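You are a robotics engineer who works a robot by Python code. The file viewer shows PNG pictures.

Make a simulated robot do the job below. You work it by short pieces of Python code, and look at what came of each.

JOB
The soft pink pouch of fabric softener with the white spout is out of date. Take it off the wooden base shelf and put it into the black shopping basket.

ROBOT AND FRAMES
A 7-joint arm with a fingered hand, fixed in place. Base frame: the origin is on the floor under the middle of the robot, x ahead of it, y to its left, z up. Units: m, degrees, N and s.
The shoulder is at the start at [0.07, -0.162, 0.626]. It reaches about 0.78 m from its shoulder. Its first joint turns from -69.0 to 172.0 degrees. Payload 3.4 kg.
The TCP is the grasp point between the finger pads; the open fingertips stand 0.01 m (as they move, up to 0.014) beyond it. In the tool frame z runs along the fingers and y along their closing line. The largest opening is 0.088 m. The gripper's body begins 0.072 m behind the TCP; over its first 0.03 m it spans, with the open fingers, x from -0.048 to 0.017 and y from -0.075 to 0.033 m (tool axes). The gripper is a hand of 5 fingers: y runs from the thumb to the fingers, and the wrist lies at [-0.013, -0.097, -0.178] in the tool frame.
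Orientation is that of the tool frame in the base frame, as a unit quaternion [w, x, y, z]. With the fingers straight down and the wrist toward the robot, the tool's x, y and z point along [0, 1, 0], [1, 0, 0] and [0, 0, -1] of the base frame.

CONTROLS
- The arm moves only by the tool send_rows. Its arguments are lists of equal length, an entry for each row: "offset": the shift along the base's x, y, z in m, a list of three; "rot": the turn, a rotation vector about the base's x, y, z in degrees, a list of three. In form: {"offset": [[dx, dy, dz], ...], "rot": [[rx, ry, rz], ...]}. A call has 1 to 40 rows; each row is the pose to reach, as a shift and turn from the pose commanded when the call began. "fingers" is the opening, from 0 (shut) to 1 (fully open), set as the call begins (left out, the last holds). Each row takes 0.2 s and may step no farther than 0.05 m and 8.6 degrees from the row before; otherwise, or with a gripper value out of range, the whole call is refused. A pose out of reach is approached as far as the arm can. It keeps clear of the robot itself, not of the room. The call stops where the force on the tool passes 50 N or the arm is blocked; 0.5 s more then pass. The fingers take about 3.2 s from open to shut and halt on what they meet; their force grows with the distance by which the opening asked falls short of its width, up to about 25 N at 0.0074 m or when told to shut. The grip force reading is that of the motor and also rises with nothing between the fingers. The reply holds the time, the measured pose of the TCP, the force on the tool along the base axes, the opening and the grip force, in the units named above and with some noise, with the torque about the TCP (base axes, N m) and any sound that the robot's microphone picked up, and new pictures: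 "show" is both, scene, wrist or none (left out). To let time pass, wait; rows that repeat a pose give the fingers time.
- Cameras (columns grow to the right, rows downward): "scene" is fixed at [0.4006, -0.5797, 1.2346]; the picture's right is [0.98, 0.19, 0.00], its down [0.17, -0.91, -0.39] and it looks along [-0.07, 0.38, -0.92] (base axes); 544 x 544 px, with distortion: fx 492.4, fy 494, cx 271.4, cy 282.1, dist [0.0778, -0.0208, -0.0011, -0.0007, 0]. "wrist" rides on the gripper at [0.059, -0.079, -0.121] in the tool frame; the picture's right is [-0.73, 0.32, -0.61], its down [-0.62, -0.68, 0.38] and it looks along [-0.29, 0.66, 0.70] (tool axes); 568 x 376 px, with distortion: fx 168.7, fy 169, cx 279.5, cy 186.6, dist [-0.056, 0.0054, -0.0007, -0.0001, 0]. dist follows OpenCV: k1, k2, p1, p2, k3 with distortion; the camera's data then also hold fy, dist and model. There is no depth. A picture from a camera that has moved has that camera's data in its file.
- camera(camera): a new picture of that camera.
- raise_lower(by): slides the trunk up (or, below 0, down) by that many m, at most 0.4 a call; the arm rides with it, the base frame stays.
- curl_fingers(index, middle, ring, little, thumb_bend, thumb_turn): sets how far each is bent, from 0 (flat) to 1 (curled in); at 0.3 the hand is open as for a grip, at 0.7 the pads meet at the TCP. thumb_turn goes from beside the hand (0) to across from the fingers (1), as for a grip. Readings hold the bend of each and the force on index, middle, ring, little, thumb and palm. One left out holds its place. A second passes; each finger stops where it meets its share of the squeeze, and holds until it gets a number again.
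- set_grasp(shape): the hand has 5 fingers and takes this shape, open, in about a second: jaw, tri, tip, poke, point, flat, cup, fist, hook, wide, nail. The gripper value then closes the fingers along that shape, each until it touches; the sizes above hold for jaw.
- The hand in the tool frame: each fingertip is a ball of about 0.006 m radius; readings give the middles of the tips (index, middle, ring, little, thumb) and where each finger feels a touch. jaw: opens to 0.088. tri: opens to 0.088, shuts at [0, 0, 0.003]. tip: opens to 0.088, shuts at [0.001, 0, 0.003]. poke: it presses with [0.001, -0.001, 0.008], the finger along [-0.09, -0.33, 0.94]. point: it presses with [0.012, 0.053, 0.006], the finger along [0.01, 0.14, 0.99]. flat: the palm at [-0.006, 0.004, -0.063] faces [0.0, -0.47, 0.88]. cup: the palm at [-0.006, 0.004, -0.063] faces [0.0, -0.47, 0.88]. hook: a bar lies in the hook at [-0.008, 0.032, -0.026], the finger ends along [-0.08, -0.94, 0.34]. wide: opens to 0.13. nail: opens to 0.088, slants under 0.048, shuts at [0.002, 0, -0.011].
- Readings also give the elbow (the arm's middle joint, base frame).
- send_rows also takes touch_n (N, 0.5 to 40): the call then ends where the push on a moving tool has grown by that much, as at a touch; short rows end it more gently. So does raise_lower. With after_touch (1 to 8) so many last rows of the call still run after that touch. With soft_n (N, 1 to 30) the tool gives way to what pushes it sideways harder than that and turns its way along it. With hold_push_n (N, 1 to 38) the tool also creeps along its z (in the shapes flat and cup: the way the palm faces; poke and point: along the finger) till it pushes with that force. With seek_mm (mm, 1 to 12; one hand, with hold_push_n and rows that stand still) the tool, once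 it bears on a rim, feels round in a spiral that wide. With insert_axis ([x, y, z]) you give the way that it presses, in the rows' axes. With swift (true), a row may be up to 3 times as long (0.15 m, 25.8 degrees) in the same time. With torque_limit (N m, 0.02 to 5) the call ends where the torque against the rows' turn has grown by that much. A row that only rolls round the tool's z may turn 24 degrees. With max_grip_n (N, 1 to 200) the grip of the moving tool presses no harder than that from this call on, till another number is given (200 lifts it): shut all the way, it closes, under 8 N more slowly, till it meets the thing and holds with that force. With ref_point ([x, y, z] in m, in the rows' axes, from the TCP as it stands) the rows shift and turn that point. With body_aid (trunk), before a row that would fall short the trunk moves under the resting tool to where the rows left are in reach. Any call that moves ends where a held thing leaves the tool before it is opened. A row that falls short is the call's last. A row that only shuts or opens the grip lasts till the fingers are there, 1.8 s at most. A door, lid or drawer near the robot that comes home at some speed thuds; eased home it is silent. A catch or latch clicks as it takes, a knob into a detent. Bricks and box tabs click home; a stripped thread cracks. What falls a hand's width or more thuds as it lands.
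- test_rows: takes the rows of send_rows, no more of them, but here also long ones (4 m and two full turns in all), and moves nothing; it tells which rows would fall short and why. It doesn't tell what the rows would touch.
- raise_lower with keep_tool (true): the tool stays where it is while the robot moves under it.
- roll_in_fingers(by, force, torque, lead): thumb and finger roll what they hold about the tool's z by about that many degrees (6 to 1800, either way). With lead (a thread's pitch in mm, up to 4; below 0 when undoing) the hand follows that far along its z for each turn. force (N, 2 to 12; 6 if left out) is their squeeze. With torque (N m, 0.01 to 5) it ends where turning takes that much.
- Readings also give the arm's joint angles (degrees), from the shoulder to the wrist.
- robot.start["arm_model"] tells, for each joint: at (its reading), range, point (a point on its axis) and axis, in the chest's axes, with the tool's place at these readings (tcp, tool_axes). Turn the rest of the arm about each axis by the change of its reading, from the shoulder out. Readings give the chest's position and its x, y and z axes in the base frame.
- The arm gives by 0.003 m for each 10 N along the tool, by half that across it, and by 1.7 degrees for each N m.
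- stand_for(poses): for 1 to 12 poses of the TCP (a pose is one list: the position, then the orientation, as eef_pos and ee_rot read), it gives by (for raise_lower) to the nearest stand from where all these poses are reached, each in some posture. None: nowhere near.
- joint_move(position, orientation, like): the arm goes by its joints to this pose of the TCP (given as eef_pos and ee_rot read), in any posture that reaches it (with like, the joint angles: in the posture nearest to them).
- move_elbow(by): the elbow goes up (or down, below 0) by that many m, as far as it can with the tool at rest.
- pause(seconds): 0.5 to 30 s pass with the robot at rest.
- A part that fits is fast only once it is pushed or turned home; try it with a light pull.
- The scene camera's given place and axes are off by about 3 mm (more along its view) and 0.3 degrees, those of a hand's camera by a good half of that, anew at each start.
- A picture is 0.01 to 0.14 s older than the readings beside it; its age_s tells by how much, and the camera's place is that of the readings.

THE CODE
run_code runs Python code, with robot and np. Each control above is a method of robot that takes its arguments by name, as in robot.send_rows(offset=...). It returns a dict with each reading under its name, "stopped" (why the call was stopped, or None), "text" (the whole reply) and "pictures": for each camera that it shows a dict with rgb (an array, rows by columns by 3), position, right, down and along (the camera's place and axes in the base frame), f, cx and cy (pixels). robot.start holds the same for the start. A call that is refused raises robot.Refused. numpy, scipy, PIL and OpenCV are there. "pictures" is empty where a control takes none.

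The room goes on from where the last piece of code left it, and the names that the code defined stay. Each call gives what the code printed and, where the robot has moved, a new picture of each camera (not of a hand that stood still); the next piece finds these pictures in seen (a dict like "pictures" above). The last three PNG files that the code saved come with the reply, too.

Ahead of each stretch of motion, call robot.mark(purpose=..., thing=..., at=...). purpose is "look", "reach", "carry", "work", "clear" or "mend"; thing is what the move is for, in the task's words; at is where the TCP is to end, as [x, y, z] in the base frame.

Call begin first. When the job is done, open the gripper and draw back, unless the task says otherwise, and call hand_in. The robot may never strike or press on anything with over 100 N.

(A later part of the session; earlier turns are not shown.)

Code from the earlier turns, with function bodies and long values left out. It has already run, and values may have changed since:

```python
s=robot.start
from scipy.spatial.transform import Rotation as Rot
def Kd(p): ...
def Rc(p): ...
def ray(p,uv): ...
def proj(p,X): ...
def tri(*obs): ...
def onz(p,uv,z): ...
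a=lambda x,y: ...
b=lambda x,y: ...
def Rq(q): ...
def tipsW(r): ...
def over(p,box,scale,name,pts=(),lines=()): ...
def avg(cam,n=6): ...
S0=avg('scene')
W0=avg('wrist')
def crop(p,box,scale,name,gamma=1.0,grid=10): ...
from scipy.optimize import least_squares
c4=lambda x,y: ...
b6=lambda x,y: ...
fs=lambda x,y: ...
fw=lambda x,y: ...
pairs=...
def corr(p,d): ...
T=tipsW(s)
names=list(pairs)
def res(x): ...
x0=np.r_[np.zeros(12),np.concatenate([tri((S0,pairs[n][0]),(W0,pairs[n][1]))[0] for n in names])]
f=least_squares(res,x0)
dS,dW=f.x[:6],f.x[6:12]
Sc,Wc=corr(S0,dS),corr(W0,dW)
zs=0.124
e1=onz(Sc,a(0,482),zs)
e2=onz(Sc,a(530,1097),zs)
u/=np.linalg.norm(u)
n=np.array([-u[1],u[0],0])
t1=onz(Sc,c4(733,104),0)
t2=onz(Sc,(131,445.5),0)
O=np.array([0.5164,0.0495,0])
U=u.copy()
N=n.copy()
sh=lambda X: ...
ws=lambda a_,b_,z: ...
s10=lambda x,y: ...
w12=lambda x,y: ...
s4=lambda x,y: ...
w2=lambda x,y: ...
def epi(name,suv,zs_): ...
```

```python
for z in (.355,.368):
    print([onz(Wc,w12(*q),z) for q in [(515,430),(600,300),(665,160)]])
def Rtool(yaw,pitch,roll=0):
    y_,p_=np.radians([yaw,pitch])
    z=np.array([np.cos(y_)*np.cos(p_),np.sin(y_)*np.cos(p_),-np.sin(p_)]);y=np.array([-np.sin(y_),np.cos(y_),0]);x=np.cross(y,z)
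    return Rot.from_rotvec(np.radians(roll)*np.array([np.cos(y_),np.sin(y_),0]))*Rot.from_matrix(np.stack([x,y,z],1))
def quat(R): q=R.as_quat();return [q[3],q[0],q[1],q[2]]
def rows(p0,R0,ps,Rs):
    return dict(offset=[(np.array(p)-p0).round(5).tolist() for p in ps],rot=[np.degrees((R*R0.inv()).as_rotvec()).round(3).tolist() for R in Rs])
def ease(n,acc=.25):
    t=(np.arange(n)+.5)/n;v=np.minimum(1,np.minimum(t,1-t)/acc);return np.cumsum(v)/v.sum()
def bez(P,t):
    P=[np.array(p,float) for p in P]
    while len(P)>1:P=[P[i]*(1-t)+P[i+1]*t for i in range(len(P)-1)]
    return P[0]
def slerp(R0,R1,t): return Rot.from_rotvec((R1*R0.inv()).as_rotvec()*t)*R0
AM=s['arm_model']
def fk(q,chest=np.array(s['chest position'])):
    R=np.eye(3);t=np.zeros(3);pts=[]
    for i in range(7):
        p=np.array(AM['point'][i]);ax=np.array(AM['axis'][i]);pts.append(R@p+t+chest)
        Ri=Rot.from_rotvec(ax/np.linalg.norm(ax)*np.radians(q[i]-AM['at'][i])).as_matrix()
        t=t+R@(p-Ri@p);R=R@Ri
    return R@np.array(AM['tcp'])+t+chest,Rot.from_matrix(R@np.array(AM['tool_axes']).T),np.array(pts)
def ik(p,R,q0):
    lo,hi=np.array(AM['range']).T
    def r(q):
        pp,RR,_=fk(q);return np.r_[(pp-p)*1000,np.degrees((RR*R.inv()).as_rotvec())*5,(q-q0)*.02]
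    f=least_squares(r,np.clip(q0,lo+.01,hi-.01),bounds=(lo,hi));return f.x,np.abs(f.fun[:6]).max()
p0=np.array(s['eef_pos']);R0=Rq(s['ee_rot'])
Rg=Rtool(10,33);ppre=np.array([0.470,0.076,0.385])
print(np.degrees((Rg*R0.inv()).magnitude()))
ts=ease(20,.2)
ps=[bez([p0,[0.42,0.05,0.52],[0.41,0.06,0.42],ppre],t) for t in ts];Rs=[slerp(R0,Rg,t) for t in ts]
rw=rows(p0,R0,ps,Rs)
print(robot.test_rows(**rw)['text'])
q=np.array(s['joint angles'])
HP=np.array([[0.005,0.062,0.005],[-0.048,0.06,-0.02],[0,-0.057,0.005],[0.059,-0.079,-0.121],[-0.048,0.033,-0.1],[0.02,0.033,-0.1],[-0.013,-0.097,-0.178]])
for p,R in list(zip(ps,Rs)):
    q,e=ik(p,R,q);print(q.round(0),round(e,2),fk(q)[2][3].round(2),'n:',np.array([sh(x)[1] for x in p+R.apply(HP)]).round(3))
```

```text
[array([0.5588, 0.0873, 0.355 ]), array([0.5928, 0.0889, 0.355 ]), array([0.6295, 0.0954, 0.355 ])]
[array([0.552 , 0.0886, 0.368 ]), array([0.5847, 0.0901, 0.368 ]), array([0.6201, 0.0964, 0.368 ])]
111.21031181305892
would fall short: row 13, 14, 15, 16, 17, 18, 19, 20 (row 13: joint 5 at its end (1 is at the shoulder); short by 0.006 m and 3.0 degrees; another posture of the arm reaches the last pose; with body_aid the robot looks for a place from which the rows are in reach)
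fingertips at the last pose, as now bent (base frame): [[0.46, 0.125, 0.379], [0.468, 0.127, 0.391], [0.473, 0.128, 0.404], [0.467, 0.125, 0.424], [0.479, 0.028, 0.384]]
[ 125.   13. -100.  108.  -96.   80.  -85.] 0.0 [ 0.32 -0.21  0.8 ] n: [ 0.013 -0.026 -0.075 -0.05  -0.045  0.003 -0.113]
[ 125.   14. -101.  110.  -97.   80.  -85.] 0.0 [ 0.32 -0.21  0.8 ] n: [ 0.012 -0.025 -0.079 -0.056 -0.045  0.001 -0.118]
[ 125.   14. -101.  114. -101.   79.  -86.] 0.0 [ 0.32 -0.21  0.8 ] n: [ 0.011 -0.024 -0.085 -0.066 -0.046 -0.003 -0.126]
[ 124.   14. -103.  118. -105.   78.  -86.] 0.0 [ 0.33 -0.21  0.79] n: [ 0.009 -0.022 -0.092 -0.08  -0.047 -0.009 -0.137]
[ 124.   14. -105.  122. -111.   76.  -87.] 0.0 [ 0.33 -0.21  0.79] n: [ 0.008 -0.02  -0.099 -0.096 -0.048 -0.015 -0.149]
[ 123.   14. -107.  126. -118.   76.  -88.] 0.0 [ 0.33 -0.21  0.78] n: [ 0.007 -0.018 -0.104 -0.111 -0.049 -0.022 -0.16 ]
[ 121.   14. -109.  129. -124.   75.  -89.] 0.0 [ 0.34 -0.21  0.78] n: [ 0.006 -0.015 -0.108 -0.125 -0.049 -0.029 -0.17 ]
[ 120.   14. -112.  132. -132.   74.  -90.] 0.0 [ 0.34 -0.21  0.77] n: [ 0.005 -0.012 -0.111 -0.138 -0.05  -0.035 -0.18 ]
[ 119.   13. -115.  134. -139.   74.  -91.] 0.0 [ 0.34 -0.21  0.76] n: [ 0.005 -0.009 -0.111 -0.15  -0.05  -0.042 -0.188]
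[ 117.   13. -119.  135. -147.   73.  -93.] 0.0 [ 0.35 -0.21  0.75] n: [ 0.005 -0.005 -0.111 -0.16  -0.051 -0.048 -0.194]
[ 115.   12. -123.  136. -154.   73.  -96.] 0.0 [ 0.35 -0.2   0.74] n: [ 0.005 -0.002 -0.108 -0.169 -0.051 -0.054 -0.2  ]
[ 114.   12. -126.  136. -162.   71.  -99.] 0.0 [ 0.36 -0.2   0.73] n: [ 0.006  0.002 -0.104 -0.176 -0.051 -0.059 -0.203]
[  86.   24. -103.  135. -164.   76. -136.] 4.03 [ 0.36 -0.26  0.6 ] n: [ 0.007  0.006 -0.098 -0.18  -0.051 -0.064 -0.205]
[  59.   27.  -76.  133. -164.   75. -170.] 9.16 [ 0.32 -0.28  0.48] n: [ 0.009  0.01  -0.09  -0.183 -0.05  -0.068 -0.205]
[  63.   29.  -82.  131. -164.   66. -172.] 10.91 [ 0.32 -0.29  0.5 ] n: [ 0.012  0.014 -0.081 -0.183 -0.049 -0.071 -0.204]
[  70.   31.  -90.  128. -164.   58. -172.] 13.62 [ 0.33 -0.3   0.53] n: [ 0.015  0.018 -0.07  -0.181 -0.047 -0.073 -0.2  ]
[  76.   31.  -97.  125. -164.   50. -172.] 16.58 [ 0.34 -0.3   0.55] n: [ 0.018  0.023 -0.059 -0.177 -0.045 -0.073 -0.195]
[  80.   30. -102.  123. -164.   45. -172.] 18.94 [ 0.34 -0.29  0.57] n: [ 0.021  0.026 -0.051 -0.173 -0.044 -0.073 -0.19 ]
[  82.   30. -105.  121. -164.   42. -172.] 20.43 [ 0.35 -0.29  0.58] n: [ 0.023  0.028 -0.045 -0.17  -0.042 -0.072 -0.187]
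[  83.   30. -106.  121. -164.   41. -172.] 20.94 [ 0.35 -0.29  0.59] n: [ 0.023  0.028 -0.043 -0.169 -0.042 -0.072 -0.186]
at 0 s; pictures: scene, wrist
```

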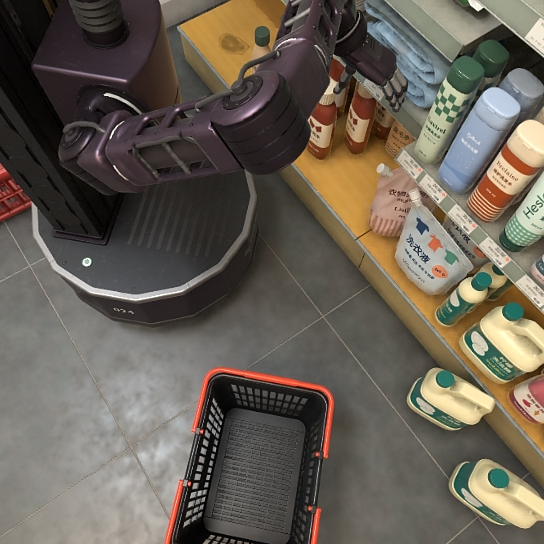

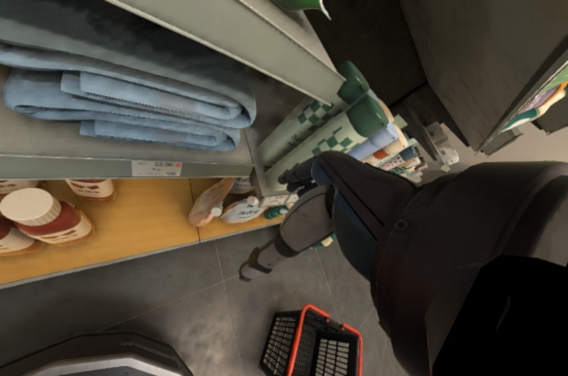

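```python
rng=np.random.default_rng(0)
lo,hi=np.array(AM['range']).T
def sols(p,R,n=25):
    out=[]
    for _ in range(n):
        q,e=ik(p,R,rng.uniform(lo,hi))
        if e<.5: out.append(q)
    return sorted(out,key=lambda q:q[0])
pg=np.array([0.565,0.092,0.335])
flip=Rot.from_rotvec([0,0,np.pi])
for nm,p,R in [('flipped',pg,Rtool(8,33)),('index up 33',pg,Rtool(8,33)*flip),('index up 10',pg,Rtool(15,10)*flip),('basket',np.array([0.37,-0.49,0.22]),Rtool(-85,35))]:
    print(nm)
    for q in sols(p,R,16): print('  ',q.round(0),fk(q)[2][3].round(2))
```

```text
flipped
   [  20.  -14.  -12.   93. -152.   63.   73.] [ 0.2  -0.08  0.36]
   [  21.   -9.  -18.   93.   31.  -60. -101.] [ 0.2  -0.11  0.35]
   [ 69.  23. -98.  93.   9. -25.   0.] [ 0.34 -0.26  0.52]
   [  72.   23. -102.   93.    5.  -25.    8.] [ 0.35 -0.26  0.53]
index up 33
index up 10
   [ 15. -23. -34.  68.  92.  62. -15.] [ 0.17 -0.03  0.36]
   [ 15. -23. -34.  68.  92.  62. -15.] [ 0.17 -0.03  0.36]
   [ 15. -23. -34.  68.  92.  62. -15.] [ 0.17 -0.03  0.36]
   [ 15. -23. -34.  68.  92.  62. -15.] [ 0.17 -0.03  0.36]
   [ 16. -22. -35.  68.  93.  63. -15.] [ 0.17 -0.03  0.36]
   [ 28. -11. -58.  68. -63. -81. 170.] [ 0.22 -0.08  0.37]
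   [ 28. -11. -58.  68. -63. -81. 170.] [ 0.22 -0.08  0.37]
   [ 28. -11. -58.  68. 117.  81. -10.] [ 0.22 -0.08  0.37]
   [ 28. -11. -58.  68. 117.  81. -10.] [ 0.22 -0.08  0.37]
basket
   [-21.  33.  11. 102. -20. -44.  -1.] [ 0.   -0.33  0.38]
   [-20.  28.  15. 102. 161.  43. 172.] [ 0.   -0.32  0.36]
   [-18.  23.  19. 102. 164.  41. 163.] [ 0.01 -0.29  0.35]
   [-18.  23.  19. 102. 164.  41. 163.] [ 0.01 -0.29  0.35]
   [-18.  23.  19. 102. 164.  41. 163.] [ 0.01 -0.29  0.35]
   [  5.  -8.  55. 102.  12. -39. -90.] [ 0.11 -0.14  0.32]
   [  11.  -11.   63.  102. -164.   41.   77.] [ 0.14 -0.13  0.33]
   [  11.  -11.   63.  102. -164.   41.   77.] [ 0.14 -0.13  0.33]
   [ 18.  75. -71. 102. -20. -66.  62.] [ 0.11 -0.45  0.53]
   [  51.   74. -112.  102.  -17.  -69.   72.] [ 0.15 -0.45  0.55]
   [ 77.   9. 147. 102.  15. -71. 159.] [ 0.36 -0.22  0.53]
   [  77.   67. -147.  102.  -13.  -72.   85.] [ 0.19 -0.44  0.57]
   [  77.   67. -147.  102.  -13.  -72.   85.] [ 0.19 -0.44  0.57]
   [ 170.  112.  146.  102.  157.   61. -131.] [ 0.07 -0.44  0.49]
   [170. 112. 146. 102. -23. -61.  49.] [ 0.07 -0.44  0.49]
at 0 s; pictures: none, as the robot has not moved
```

```python
q0=np.array(s['joint angles'])
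Rg=Rtool(8,33);ppre=np.array([0.462,0.078,0.385])
qpre,e=ik(ppre,Rg,np.array([75,25,-98,115,0,-35,0.]));print(qpre.round(1),e,fk(qpre)[2][3])
for t in np.linspace(0,1,15):
    q=q0+(qpre-q0)*t;p,R,pts=fk(q);H=np.array([sh(x) for x in p+R.apply(HP)])
    print(round(t,2),q.round(0),p.round(3),'fing',H[0].round(3),H[1].round(3),'maxn',H[:,1].max().round(3))
```

```text
[ 71.4  31.  -99.3 123.8   5.6 -47.5   5.3] 0.0016827800371488344 [ 0.333  -0.2973  0.5329]
0.0 [ 125.   13. -100.  108.  -95.   81.  -85.] [0.451 0.066 0.588] fing [-0.018  0.013  0.583] [ 0.018 -0.026  0.608] maxn 0.013
0.07 [ 121.   14. -100.  109.  -88.   72.  -78.] [0.421 0.093 0.558] fing [-0.06   0.009  0.541] [-0.02  -0.031  0.555] maxn 0.009
0.14 [ 117.   16. -100.  110.  -81.   62.  -72.] [0.389 0.119 0.541] fing [-0.104  0.002  0.512] [-0.065 -0.041  0.515] maxn 0.002
0.21 [ 114.   17. -100.  111.  -73.   53.  -65.] [0.361 0.144 0.537] fing [-0.148 -0.005  0.496] [-0.113 -0.052  0.491] maxn -0.005
0.29 [ 110.   18. -100.  113.  -66.   44.  -59.] [0.341 0.165 0.543] fing [-0.186 -0.01   0.493] [-0.16  -0.062  0.481] maxn -0.01
0.36 [ 106.   20. -100.  114.  -59.   35.  -52.] [0.331 0.182 0.554] fing [-0.217 -0.012  0.498] [-0.202 -0.067  0.485] maxn -0.012
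0.43 [ 102.   21. -100.  115.  -52.   26.  -46.] [0.332 0.195 0.568] fing [-0.237 -0.009  0.508] [-0.234 -0.067  0.499] maxn -0.009
0.5 [  98.   22. -100.  116.  -45.   17.  -40.] [0.345 0.201 0.578] fing [-0.246 -0.001  0.519] [-0.254 -0.059  0.518] maxn -0.001
0.57 [  94.   23. -100.  117.  -38.    7.  -33.] [0.367 0.202 0.581] fing [-0.244  0.011  0.527] [-0.26  -0.044  0.538] maxn 0.011
0.64 [  91.   25. -100.  118.  -30.   -2.  -27.] [0.394 0.195 0.573] fing [-0.232  0.024  0.528] [-0.253 -0.025  0.551] maxn 0.024
0.71 [ 87.  26. -99. 119. -23. -11. -20.] [0.422 0.183 0.554] fing [-0.212  0.037  0.519] [-0.234 -0.003  0.555] maxn 0.037
0.79 [ 83.  27. -99. 120. -16. -20. -14.] [0.446 0.164 0.524] fing [-0.186  0.046  0.499] [-0.205  0.016  0.546] maxn 0.046
0.86 [ 79.  28. -99. 122.  -9. -29.  -8.] [0.463 0.14  0.483] fing [-0.158  0.048  0.467] [-0.171  0.03   0.522] maxn 0.048
0.93 [ 75.  30. -99. 123.  -2. -38.  -1.] [0.469 0.111 0.436] fing [-0.131  0.04   0.426] [-0.135  0.035  0.484] maxn 0.04
1.0 [ 71.  31. -99. 124.   6. -47.   5.] [0.462 0.078 0.385] fing [-0.107  0.021  0.378] [-0.101  0.026  0.436] maxn 0.026
at 0 s; pictures: none, as the robot has not moved
```

```python
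def qpath(x,t):
    c=x.reshape(3,7);return bez([q0]+[q0+(qpre-q0)*(i+1)/4+c[i] for i in range(3)]+[qpre],t)
tt=np.linspace(0,1,16)
def cost(x):
    r=list(x*.03);prev=None
    for t in tt:
        q=qpath(x,t);p,R,pts=fk(q);H=np.array([sh(y) for y in p+R.apply(HP)])
        lim=-0.01+0.036*max(0,(t-.7)/.3)+0.024*max(0,1-t/.15)
        r+=list(np.maximum(0,H[:,1]-lim)*200)
        r+=list(np.maximum(0,q-(hi-np.array([5,5,5,7,5,0,5])))*.5)+list(np.maximum(0,lo+5-q)*.5)
        if prev is not None: r+=list((p-prev)*25)
        prev=p
    return np.array(r)
f=least_squares(cost,np.zeros(21));xp=f.x
ts=ease(24,.2);ps=[];Rs=[]
dp=p0-fk(q0)[0]
for t in ts:
    q=qpath(xp,t);p,R,pts=fk(q);p=p+dp*(1-t);H=np.array([sh(y) for y in p+R.apply(HP)])
    print(q.round(0),p.round(3),pts[3].round(2),'maxn',H[:,1].max().round(3),round(np.degrees((R*(Rs[-1] if Rs else R0).inv()).magnitude()),1));ps.append(p);Rs.append(R)
rw=rows(p0,R0,ps,Rs)
t_=robot.test_rows(**rw);print(t_)
```

```text
[ 125.   14. -100.  108.  -94.   80.  -84.] [0.452 0.065 0.587] [ 0.32 -0.21  0.8 ] maxn 0.012 1.5
[ 124.   15. -100.  108.  -92.   78.  -82.] [0.451 0.064 0.583] [ 0.33 -0.22  0.79] maxn 0.01 4.7
[ 123.   17. -101.  108.  -89.   75.  -80.] [0.449 0.063 0.575] [ 0.33 -0.23  0.79] maxn 0.005 7.8
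[ 121.   20. -101.  107.  -85.   71.  -76.] [0.447 0.063 0.566] [ 0.33 -0.24  0.78] maxn -0.001 10.8
[ 119.   24. -102.  107.  -80.   65.  -71.] [0.443 0.065 0.555] [ 0.33 -0.26  0.76] maxn -0.007 13.8
[ 116.   27. -104.  107.  -74.   59.  -66.] [0.439 0.068 0.544] [ 0.33 -0.28  0.75] maxn -0.012 14.6
[ 113.   29. -105.  108.  -69.   53.  -61.] [0.437 0.073 0.534] [ 0.33 -0.29  0.73] maxn -0.017 14.5
[ 109.   32. -106.  108.  -64.   46.  -57.] [0.435 0.077 0.525] [ 0.33 -0.3   0.71] maxn -0.02 14.3
[ 106.   34. -107.  109.  -59.   40.  -52.] [0.435 0.082 0.517] [ 0.33 -0.31  0.69] maxn -0.022 14.2
[ 102.   35. -108.  110.  -54.   34.  -47.] [0.436 0.085 0.509] [ 0.33 -0.32  0.68] maxn -0.023 14.0
[  99.   37. -109.  111.  -49.   27.  -42.] [0.438 0.088 0.5  ] [ 0.33 -0.33  0.66] maxn -0.022 13.8
[  96.   38. -109.  113.  -44.   21.  -38.] [0.44  0.091 0.491] [ 0.33 -0.33  0.64] maxn -0.017 13.7
[  92.   38. -110.  114.  -39.   14.  -33.] [0.444 0.092 0.481] [ 0.33 -0.33  0.63] maxn -0.012 13.5
[  89.   39. -110.  116.  -34.    7.  -29.] [0.447 0.092 0.47 ] [ 0.33 -0.33  0.61] maxn -0.01 13.3
[  86.   39. -110.  117.  -29.    1.  -24.] [0.45  0.092 0.459] [ 0.33 -0.33  0.6 ] maxn -0.01 13.1
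[  83.   38. -109.  119.  -24.   -6.  -20.] [0.453 0.091 0.447] [ 0.33 -0.33  0.59] maxn -0.008 12.8
[  81.   38. -108.  120.  -19.  -13.  -15.] [0.456 0.09  0.435] [ 0.33 -0.33  0.57] maxn -0.003 12.5
[  78.   37. -107.  122.  -14.  -20.  -11.] [0.458 0.088 0.422] [ 0.33 -0.33  0.56] maxn 0.002 12.2
[  76.   36. -105.  123.   -9.  -28.   -6.] [0.459 0.086 0.41 ] [ 0.33 -0.32  0.55] maxn 0.007 11.9
[  74.   34. -103.  123.   -4.  -35.   -2.] [0.46  0.083 0.4  ] [ 0.33 -0.31  0.55] maxn 0.012 10.9
[  73.   33. -102.  124.    0.  -40.    1.] [0.461 0.081 0.393] [ 0.33 -0.31  0.54] maxn 0.017 8.3
[  72.   32. -100.  124.    3.  -44.    3.] [0.462 0.079 0.388] [ 0.33 -0.3   0.54] maxn 0.022 5.9
[  72.   31. -100.  124.    5.  -47.    5.] [0.462 0.078 0.386] [ 0.33 -0.3   0.53] maxn 0.025 3.5
[ 71.  31. -99. 124.   6. -47.   5.] [0.462 0.078 0.385] [ 0.33 -0.3   0.53] maxn 0.026 1.2
{'stopped': None, 'text': "would fall short: row 16, 17, 18, 19, 20, 21, 22, 23, 24 (row 16: the arm would meet the robot's body; short by 0.003 m and 98.0 degrees; another posture of the arm reaches the last pose; with body_aid the robot looks for a place from which the rows are in reach)\nfingertips at the last pose, as now bent (base frame): [[0.453, 0.127, 0.379], [0.461, 0.129, 0.391], [0.466, 0.13, 0.404], [0.46, 0.127, 0.424], [0.469, 0.029, 0.384]]", 'would fall short': "row 16, 17, 18, 19, 20, 21, 22, 23, 24 (row 16: the arm would meet the robot's body; short by 0.003 m and 98.0 degrees; another posture of the arm reaches the last pose; with body_aid the robot looks for a place from which the rows are in reach)", 'fingertips at the last pose, as now bent (base frame)': [[0.453, 0.127, 0.379], [0.461, 0.129, 0.391], [0.466, 0.13, 0.404], [0.46, 0.127, 0.424], [0.469, 0.029, 0.384]], 'pictures':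 {}}
at 0 s; pictures: scene, wrist
```

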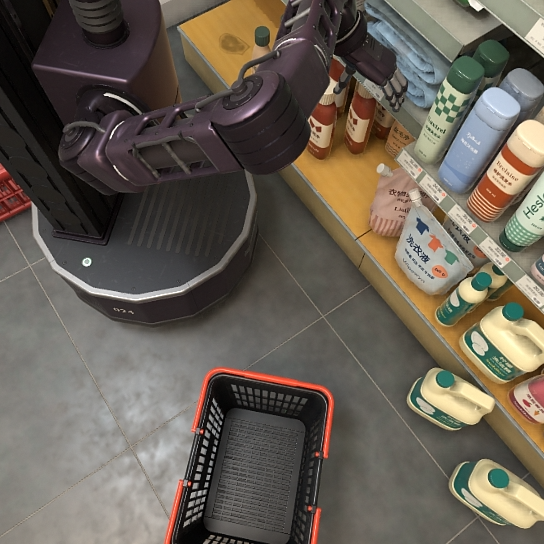

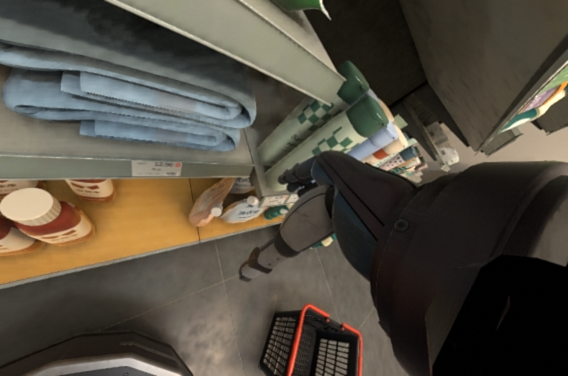

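```python
def rows(p0,R0,ps,Rs):
    rv=[];prev=np.zeros(3)
    for R in Rs:
        v=(R*R0.inv()).as_rotvec();m=np.linalg.norm(v)
        if m>1e-6:
            w=v*(1-2*np.pi/m)
            if np.linalg.norm(w-prev)<np.linalg.norm(v-prev): v=w
        rv.append(v);prev=v
    return dict(offset=[(np.array(p)-p0).round(5).tolist() for p in ps],rot=np.degrees(rv).round(3).tolist())
ts=ease(40,.12);ps=[];Rs=[]
for t in ts:
    q=qpath(xp,t);p,R,pts=fk(q);ps.append(p+dp*(1-t));Rs.append(R)
rw=rows(p0,R0,ps,Rs)
print(np.linalg.norm(rw['rot'],axis=1).round(0));print(np.linalg.norm(np.diff(rw['rot'],axis=0),axis=1).round(1))
print(max(np.degrees((Rs[i+1]*Rs[i].inv()).magnitude()) for i in range(39)))
print(robot.test_rows(**rw)['text'])
for p,R in list(zip(ps,Rs))[::3]: print('cam',sh(p+R.apply(HP[3])).round(3),'thumb',sh(p+R.apply(HP[2])).round(3),'idx',sh(p+R.apply(HP[0])).round(3),'little',sh(p+R.apply(HP[1])).round(3))
```

```text
[  1.   3.   8.  14.  21.  29.  37.  45.  53.  61.  69.  77.  84.  92.
 100. 107. 115. 122. 129. 137. 144. 151. 158. 165. 172. 178. 185. 192.
 198. 205. 211. 217. 223. 229. 235. 241. 245. 248. 250. 250.]
[2.6 4.2 5.9 7.6 8.1 8.  8.  8.  7.9 7.9 7.8 7.8 7.7 7.7 7.7 7.6 7.6 7.6
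 7.5 7.5 7.5 7.5 7.4 7.4 7.4 7.4 7.4 7.4 7.4 7.4 7.4 7.4 7.5 7.6 7.2 5.7
 4.1 2.5 0.8]
8.075617256439516
every row is in reach
fingertips at the last pose, as now bent (base frame): [[0.453, 0.127, 0.379], [0.461, 0.129, 0.391], [0.466, 0.13, 0.404], [0.46, 0.127, 0.424], [0.469, 0.029, 0.384]]
cam [-0.153 -0.047  0.71 ] thumb [-0.098 -0.074  0.583] idx [-0.016  0.013  0.582] little [ 0.02  -0.027  0.607]
cam [-0.128 -0.045  0.714] thumb [-0.102 -0.073  0.579] idx [-0.014  0.005  0.563] little [ 0.022 -0.038  0.579]
cam [-0.081 -0.041  0.711] thumb [-0.109 -0.067  0.575] idx [-0.019 -0.006  0.527] little [ 0.011 -0.056  0.531]
cam [-0.033 -0.042  0.69 ] thumb [-0.112 -0.057  0.574] idx [-0.034 -0.015  0.495] little [-0.015 -0.07   0.49 ]
cam [ 0.007 -0.047  0.654] thumb [-0.107 -0.044  0.572] idx [-0.053 -0.02   0.469] little [-0.049 -0.078  0.462]
cam [ 0.037 -0.058  0.608] thumb [-0.095 -0.031  0.566] idx [-0.074 -0.022  0.449] little [-0.085 -0.08   0.447]
cam [ 0.052 -0.074  0.556] thumb [-0.077 -0.02   0.552] idx [-0.093 -0.022  0.434] little [-0.115 -0.076  0.442]
cam [ 0.054 -0.095  0.506] thumb [-0.058 -0.012  0.531] idx [-0.108 -0.019  0.424] little [-0.137 -0.065  0.445]
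cam [ 0.042 -0.117  0.462] thumb [-0.039 -0.01   0.503] idx [-0.119 -0.014  0.415] little [-0.149 -0.05   0.45 ]
cam [ 0.02  -0.139  0.428] thumb [-0.024 -0.012  0.471] idx [-0.124 -0.006  0.407] little [-0.15  -0.032  0.453]
cam [-0.009 -0.157  0.406] thumb [-0.014 -0.02   0.438] idx [-0.124  0.002  0.399] little [-0.142 -0.012  0.453]
cam [-0.04  -0.169  0.397] thumb [-0.01  -0.032  0.409] idx [-0.119  0.011  0.389] little [-0.127  0.007  0.447]
cam [-0.068 -0.173  0.399] thumb [-0.01  -0.045  0.388] idx [-0.111  0.018  0.381] little [-0.108  0.021  0.439]
cam [-0.077 -0.172  0.401] thumb [-0.011 -0.049  0.382] idx [-0.107  0.021  0.378] little [-0.101  0.026  0.436]
at 0 s; pictures: scene, wrist
```

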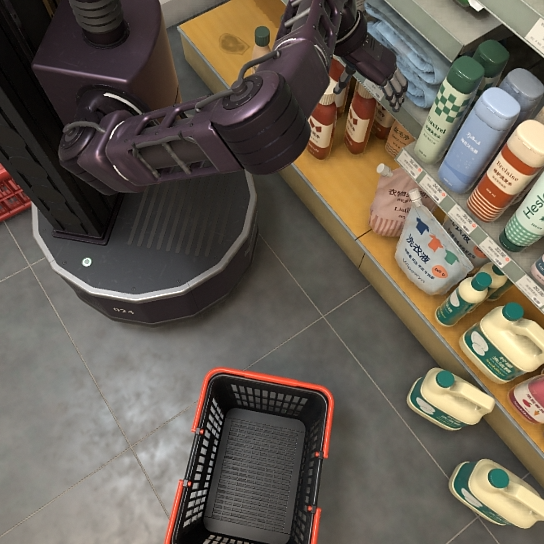

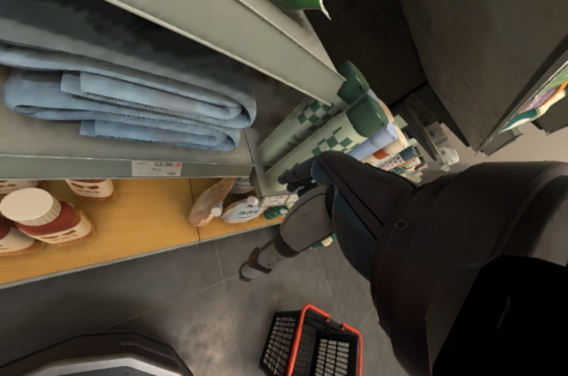

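```python
robot.mark(purpose='reach',thing='pink pouch of fabric softener',at=[0.565,0.092,0.335])
r=robot.send_rows(**rw,fingers=0.75);print(r['text'])
pc,Rcmd=ps[-1],Rs[-1]
S1=corr(avg('scene',4),dS);W1r=avg('wrist',4);W1=corr(W1r,dW)
cap=np.array([0.5202,0.0869,0.3738])
KP=[cap,[0.5164,0.0495,0.1243],[0.5416,0.0493,0.4857],[0.5333,0.0395,0.4663],[0.5907,0.0369,0.3811]]
over(W1,(0,0,568,376),2,'a.png',KP+list(tipsW(r)))
over(S1,(280,100,460,260),6,'b.png',tipsW(r))
```

```text
t: 8.5
eef_pos: [0.4613, 0.0787, 0.3854]
ee_rot: [0.476, -0.061, 0.877, 0.033]
force: [-0.7, 0.2, -0.8]
wrist_torque: [0.01, -0.02, 0.0]
width: 0.0678
grip_force: 0.0
shape: jaw
bend: [0.4, 0.4, 0.4, 0.42, 0.39, 0.99]
finger forces: [0.0, 0.0, 0.0, 0.0, 0.0, 0.0]
fingertips: [[0.0047, 0.0377, 0.0044], [-0.0093, 0.0391, 0.0033], [-0.0226, 0.0401, 0.0003], [-0.0359, 0.0397, -0.0132], [-0.0008, -0.0386, 0.0033]]
joint angles: [79.5, 29.2, -108.4, 124.0, 1.3, -47.4, 16.2]
elbow: [0.3453, -0.289, 0.5642]
joints allow a turn about the tool's z of: [130.0, -70.0]
trunk travel left (down, up): [-0.112, 0.828]
chest position: [0.0007, -0.0006, 0.6252]
chest axes: [[1.0, 0.0, -0.0008], [0.0, 1.0, 0.0011], [0.0008, -0.0011, 1.0]]
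at 8 s; pictures: scene, wrist, a.png, b.png
```

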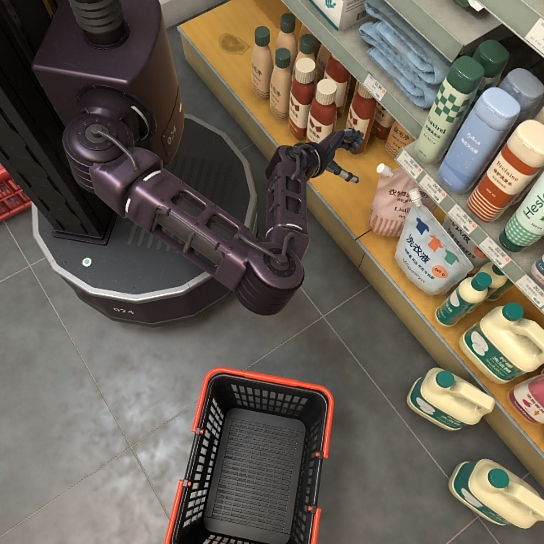

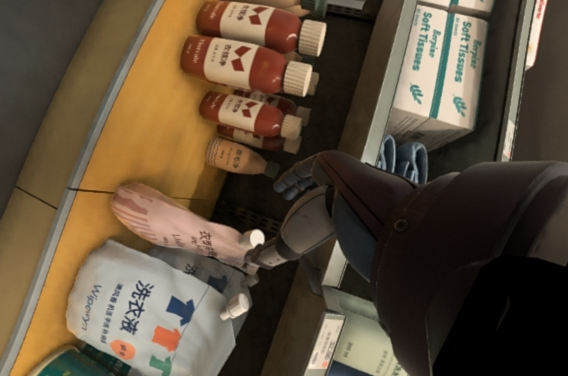

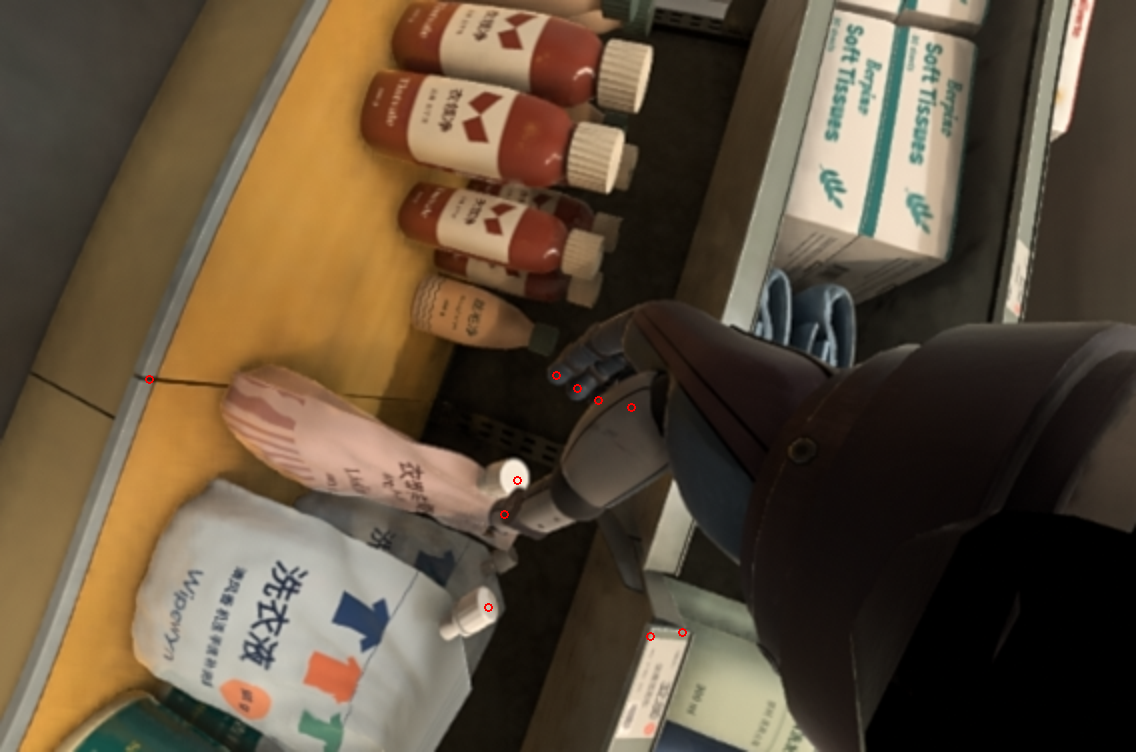

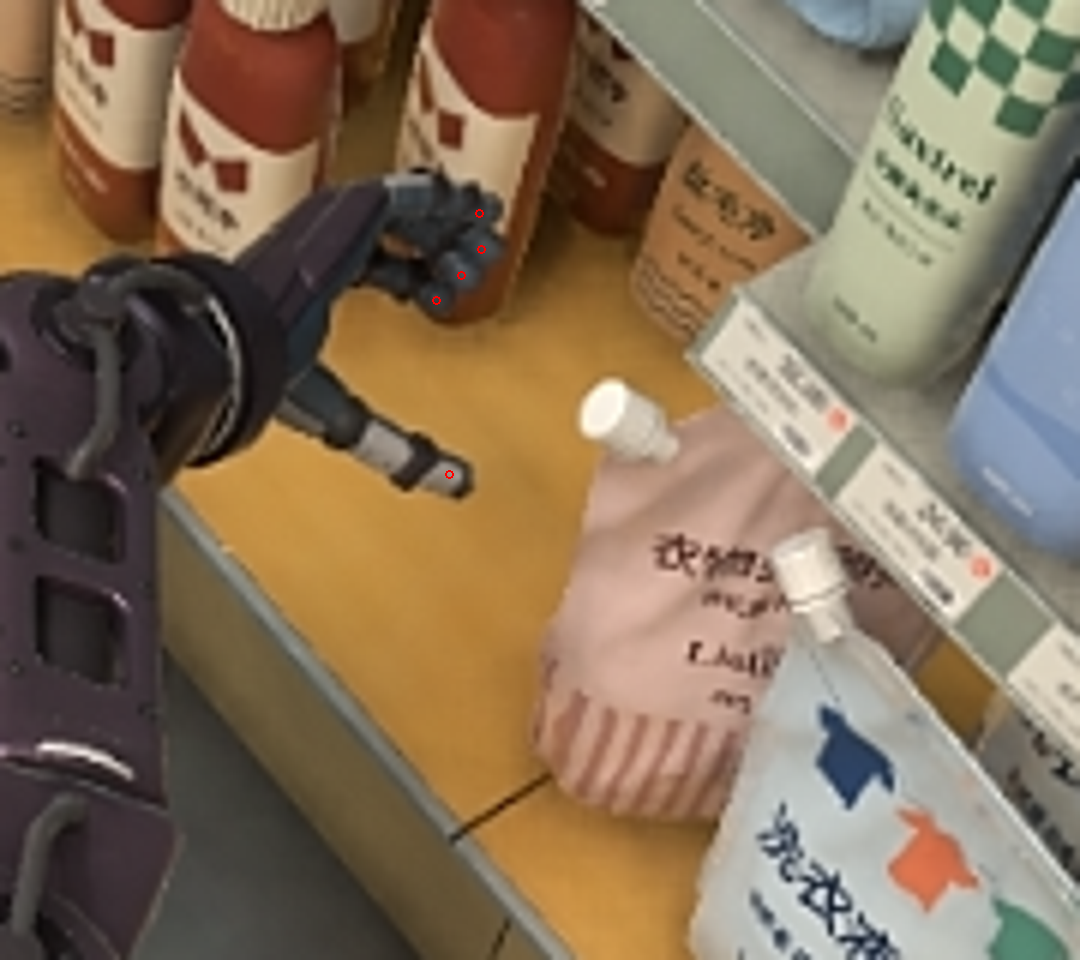

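```python
crop(W1,(100,170,280,330),6,'a.png',0.8)
crop(W1,(180,200,280,300),10,'b.png',0.8)
crop(S1,(355,145,455,250),10,'c.png',0.9)
```

```text
at 8 s; pictures: a.png, b.png, c.png
```

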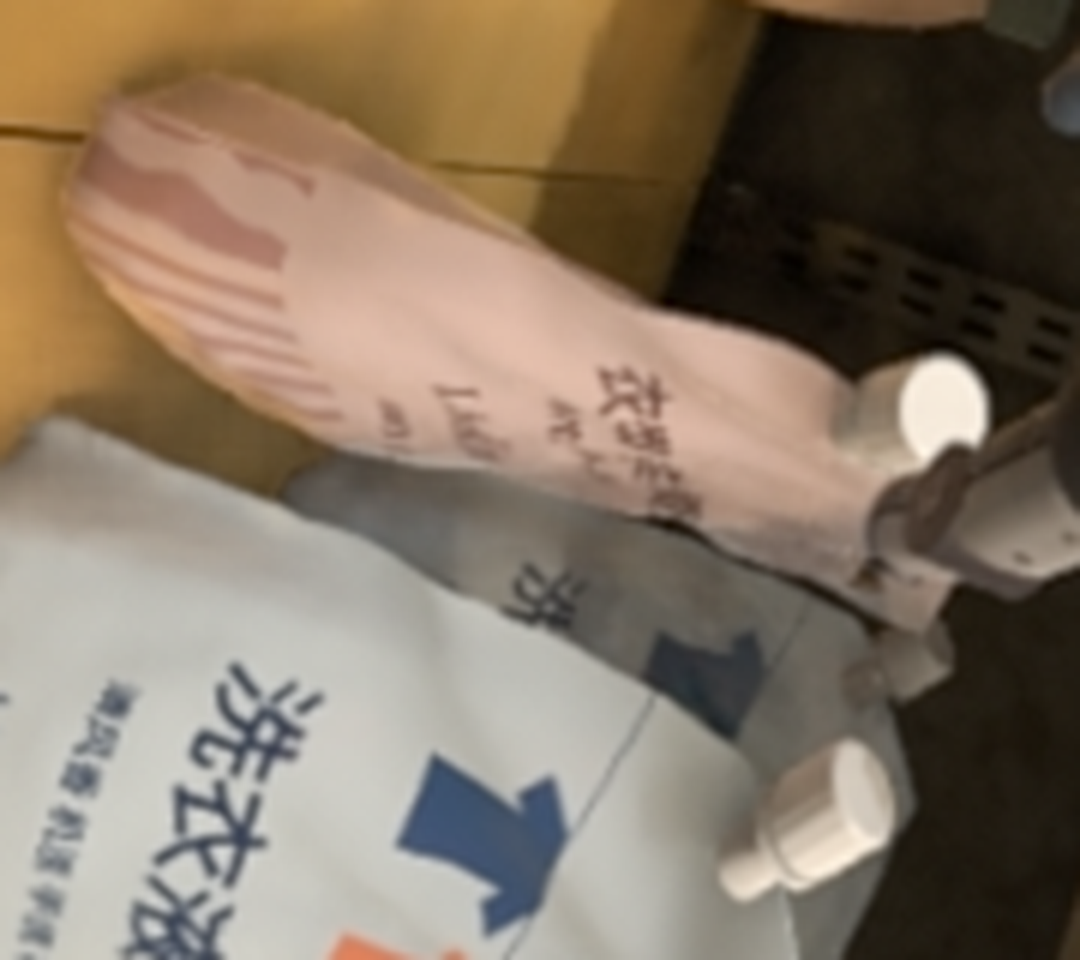

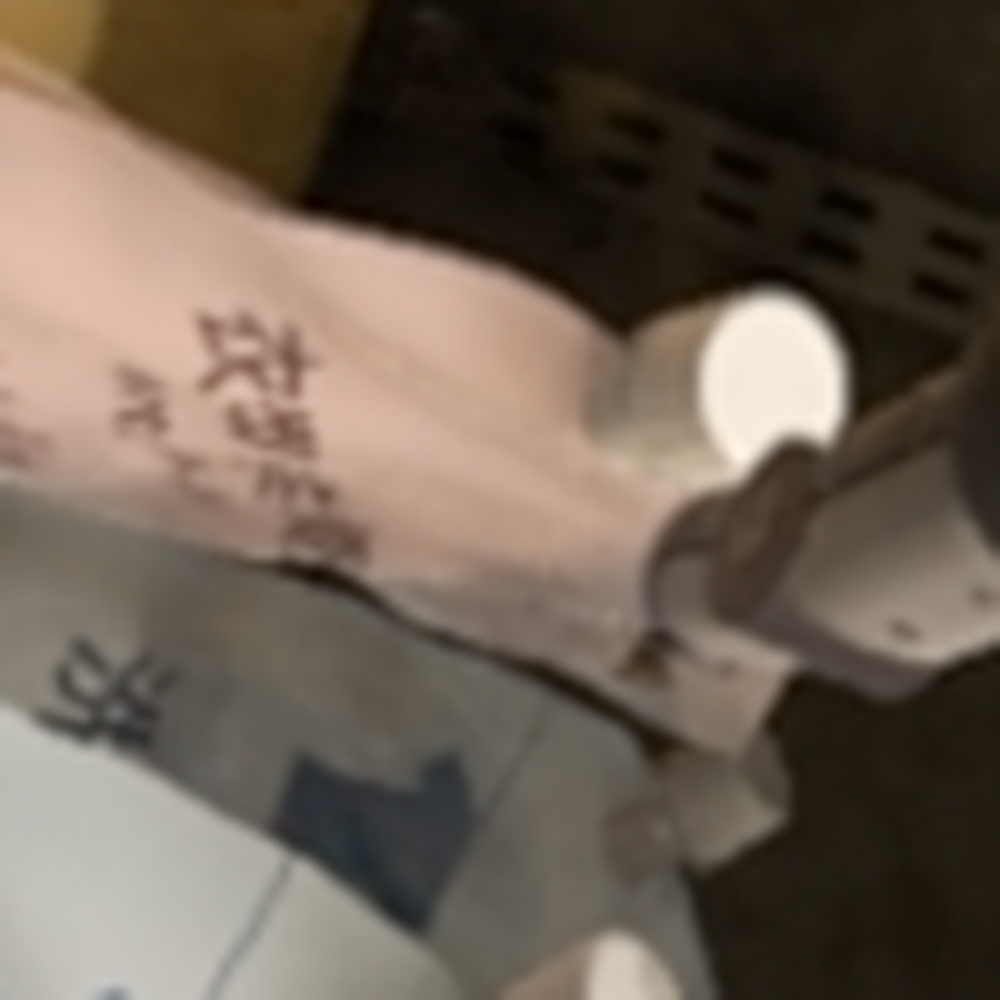

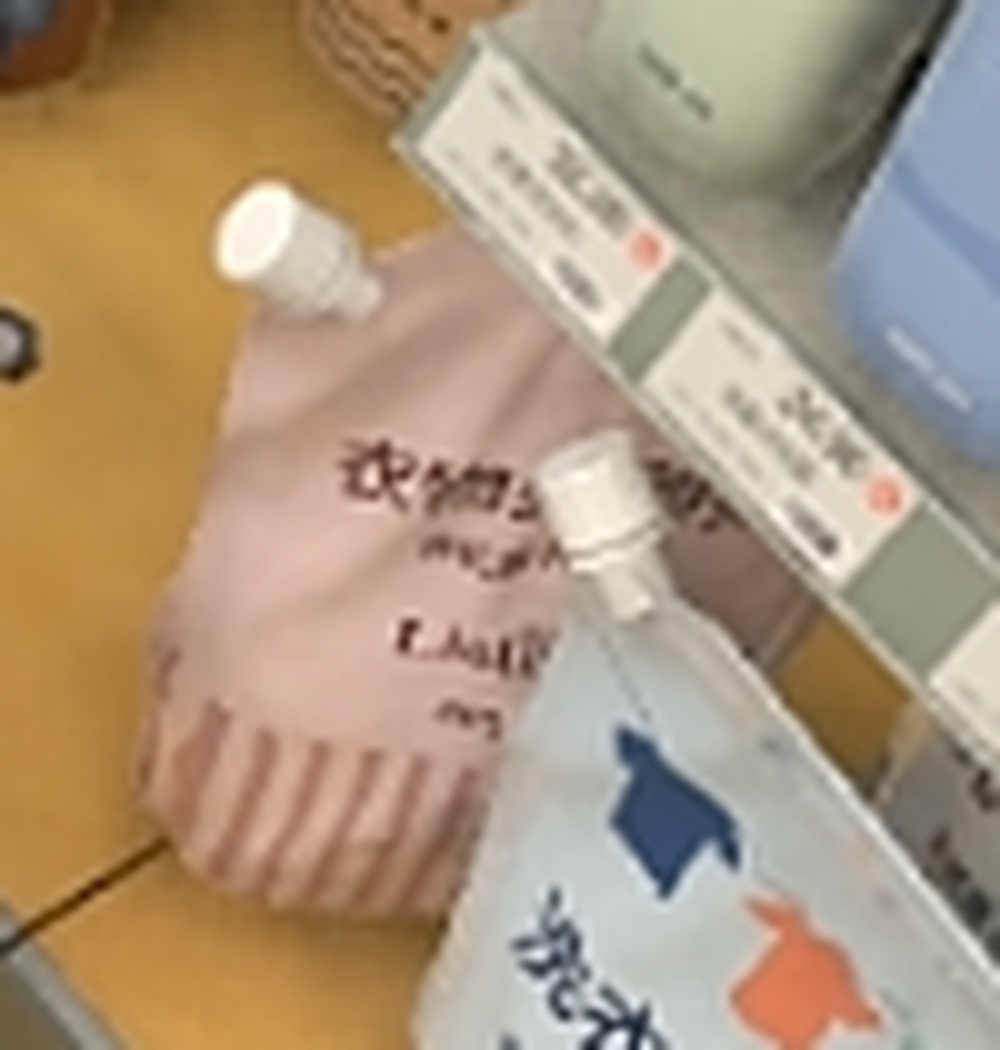

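```python
wa=lambda x,y:(100+x/6-.5,170+y/6-.5)
wb=lambda x,y:(180+x/10-.5,200+y/10-.5)
print('cap3',tri((S1,s10(255,232)),(W1,wb(772,385)),(Wc,w12(435,562))))
for nm,su,wu in [('cap',s10(255,232),wb(772,385)),('yi',s10(375,472),wb(255,355)),('wu',s10(450,485),wb(272,432)),('last',s10(700,505),wb(325,555)),('L',s10(405,635),wa(455,392)),('stripe0',s10(168,652),wa(312,185)),('stripe1',s10(220,708),wa(285,252)),('stripe2',s10(270,735),wa(282,302)),('stripe3',s10(322,745),wa(298,338)),('stripe4',s10(375,752),wa(310,367)),('stripe5',s10(425,760),wa(330,392)),('chamfer low',s10(248,320),wb(530,275)),('wcap',s10(585,450),wa(862,790)),('wspoutbase',s10(632,605),wa(738,880)),('wcorner',s10(565,600),wa(745,760)),('shirt',s10(665,895),wa(400,845))]:
    print(nm,tri((S1,su),(W1,wu)))
def onplane(p,uv,P,nrm):
    o,v=ray(p,uv);return o+v*((P-o)@nrm)/(v@nrm)
for yaw in (4,8,12):
    nrm=np.array([-np.sin(np.radians(yaw)),np.cos(np.radians(yaw)),0])
    print(yaw,'far top',onplane(W1,wb(740,755),np.array([.548,.09,.35]),nrm),'far seam',onplane(S1,s10(800,620),np.array([.548,.09,.35]),nrm))
o,v=ray(W1,wb(740,755))
for d in (.26,.28,.3,.32,.34,.36): print(o+v*d,(proj(Wc,o+v*d)[0]+.5-np.array([180,165]))*12)
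print('bracket',[sh(onplane(W1,w2(*q),ws(0.015,0,0),U)) for q in [(630,585),(600,520),(645,575)]])
```

```text
cap3 (array([0.5206, 0.0873, 0.3715]), [0.0003, 0.001, 0.0008])
cap (array([0.5206, 0.0879, 0.3711]), [0.0005, 0.0005])
yi (array([0.5646, 0.0881, 0.2927]), [0.0001, 0.0001])
wu (array([0.581 , 0.086 , 0.2947]), [0.0, 0.0])
last (array([0.637 , 0.0936, 0.2911]), [0.0003, 0.0003])
L (array([0.5841, 0.0793, 0.243 ]), [0.0003, 0.0003])
stripe0 (array([0.5353, 0.0897, 0.2054]), [0.0004, 0.0004])
stripe1 (array([0.5497, 0.0784, 0.2026]), [0.0005, 0.0005])
stripe2 (array([0.5622, 0.0726, 0.2028]), [0.0002, 0.0002])
stripe3 (array([0.5745, 0.0712, 0.2041]), [0.0001, 0.0001])
stripe4 (array([0.5871, 0.0711, 0.2035]), [0.0006, 0.0006])
stripe5 (array([0.599 , 0.0714, 0.204 ]), [0.0001, 0.0001])
chamfer low (array([0.5264, 0.0929, 0.3351]), [0.001, 0.001])
wcap (array([0.5912, 0.0391, 0.3794]), [0.0005, 0.0005])
wspoutbase (array([0.6076, 0.0174, 0.3607]), [0.0001, 0.0001])
wcorner (array([0.5969, 0.031 , 0.3492]), [0.0059, 0.0059])
shirt (array([ 0.6389, -0.0008,  0.2799]), [0.0002, 0.0002])
4 far top [0.6563 0.0976 0.3707] far seam [0.6733 0.0988 0.2448]
8 far top [0.6897 0.1099 0.367 ] far seam [0.6771 0.1081 0.231 ]
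12 far top [0.755  0.134  0.3598] far seam [0.6812 0.1183 0.2161]
[0.5822 0.0702 0.3789] [700.0391 352.5993]
[0.6009 0.0771 0.3768] [713.5808 267.1359]
[0.6196 0.084  0.3747] [726.4423 186.5285]
[0.6382 0.0909 0.3727] [738.6664 110.4149]
[0.6569 0.0978 0.3706] [750.293   38.4636]
[0.6756 0.1047 0.3686] [761.3598 -29.6291]
bracket [array([0.015 , 0.0428, 0.4582]), array([0.015 , 0.1488, 0.44  ]), array([0.015 , 0.0658, 0.4709])]
at 8 s; pictures: none, as the robot has not moved
```

```python
def go(ps,Rs,test=False,**kw):
    global pc,Rcmd
    rw=rows(pc,Rcmd,ps,Rs)
    if test: print(robot.test_rows(**rw)['text']);return
    r=robot.send_rows(**rw,**kw);print(r['text'])
    if r['stopped']: pc,Rcmd=np.array(r['eef_pos']),Rq(r['ee_rot'])
    else: pc,Rcmd=np.array(ps[-1]),Rs[-1]
    return r
pg=np.array([0.567,0.0945,0.337]);Rg=Rtool(6.5,33)
ts=ease(12,.3)
ps=[bez([pc,[0.51,0.087,0.362],pg],t) for t in ts];Rs=[slerp(Rcmd,Rg,t) for t in ts]
go(ps,Rs,test=True)
robot.mark(purpose='reach',thing='pink pouch of fabric softener',at=pg.tolist())
r=go(ps,Rs,fingers=0.6)
S2=corr(avg('scene',3),dS);W2=corr(avg('wrist',3),dW)
over(W2,(130,120,380,376),4,'a.png',list(tipsW(r)))
over(S2,(320,110,460,260),7,'b.png',tipsW(r))
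```

```text
every row is in reach
fingertips at the last pose, as now bent (base frame): [[0.562, 0.133, 0.33], [0.569, 0.135, 0.343], [0.574, 0.136, 0.356], [0.57, 0.136, 0.374], [0.573, 0.057, 0.335]]
t: 11.3
eef_pos: [0.5672, 0.0939, 0.3359]
ee_rot: [0.475, -0.049, 0.878, 0.028]
force: [-0.3, -0.6, -0.8]
wrist_torque: [-0.04, 0.03, -0.02]
width: 0.0559
grip_force: 0.1
shape: jaw
bend: [0.46, 0.46, 0.46, 0.47, 0.44, 0.99]
finger forces: [0.0, 0.1, 0.1, 0.0, 0.0, 0.1]
fingertips: [[0.0057, 0.0313, 0.0044], [-0.009, 0.0318, 0.0027], [-0.0232, 0.0327, 0.0001], [-0.0356, 0.0339, -0.0106], [-0.0003, -0.033, 0.0032]]
joint angles: [75.3, 21.3, -106.3, 93.8, 1.7, -27.1, 15.2]
elbow: [0.3569, -0.2496, 0.5423]
joints allow a turn about the tool's z of: [100.0, -40.0]
trunk travel left (down, up): [-0.112, 0.828]
chest position: [0.0008, -0.0005, 0.6252]
chest axes: [[1.0, 0.0, -0.001], [0.0, 1.0, 0.001], [0.001, -0.001, 1.0]]
at 11 s; pictures: scene, wrist, a.png, b.png
```

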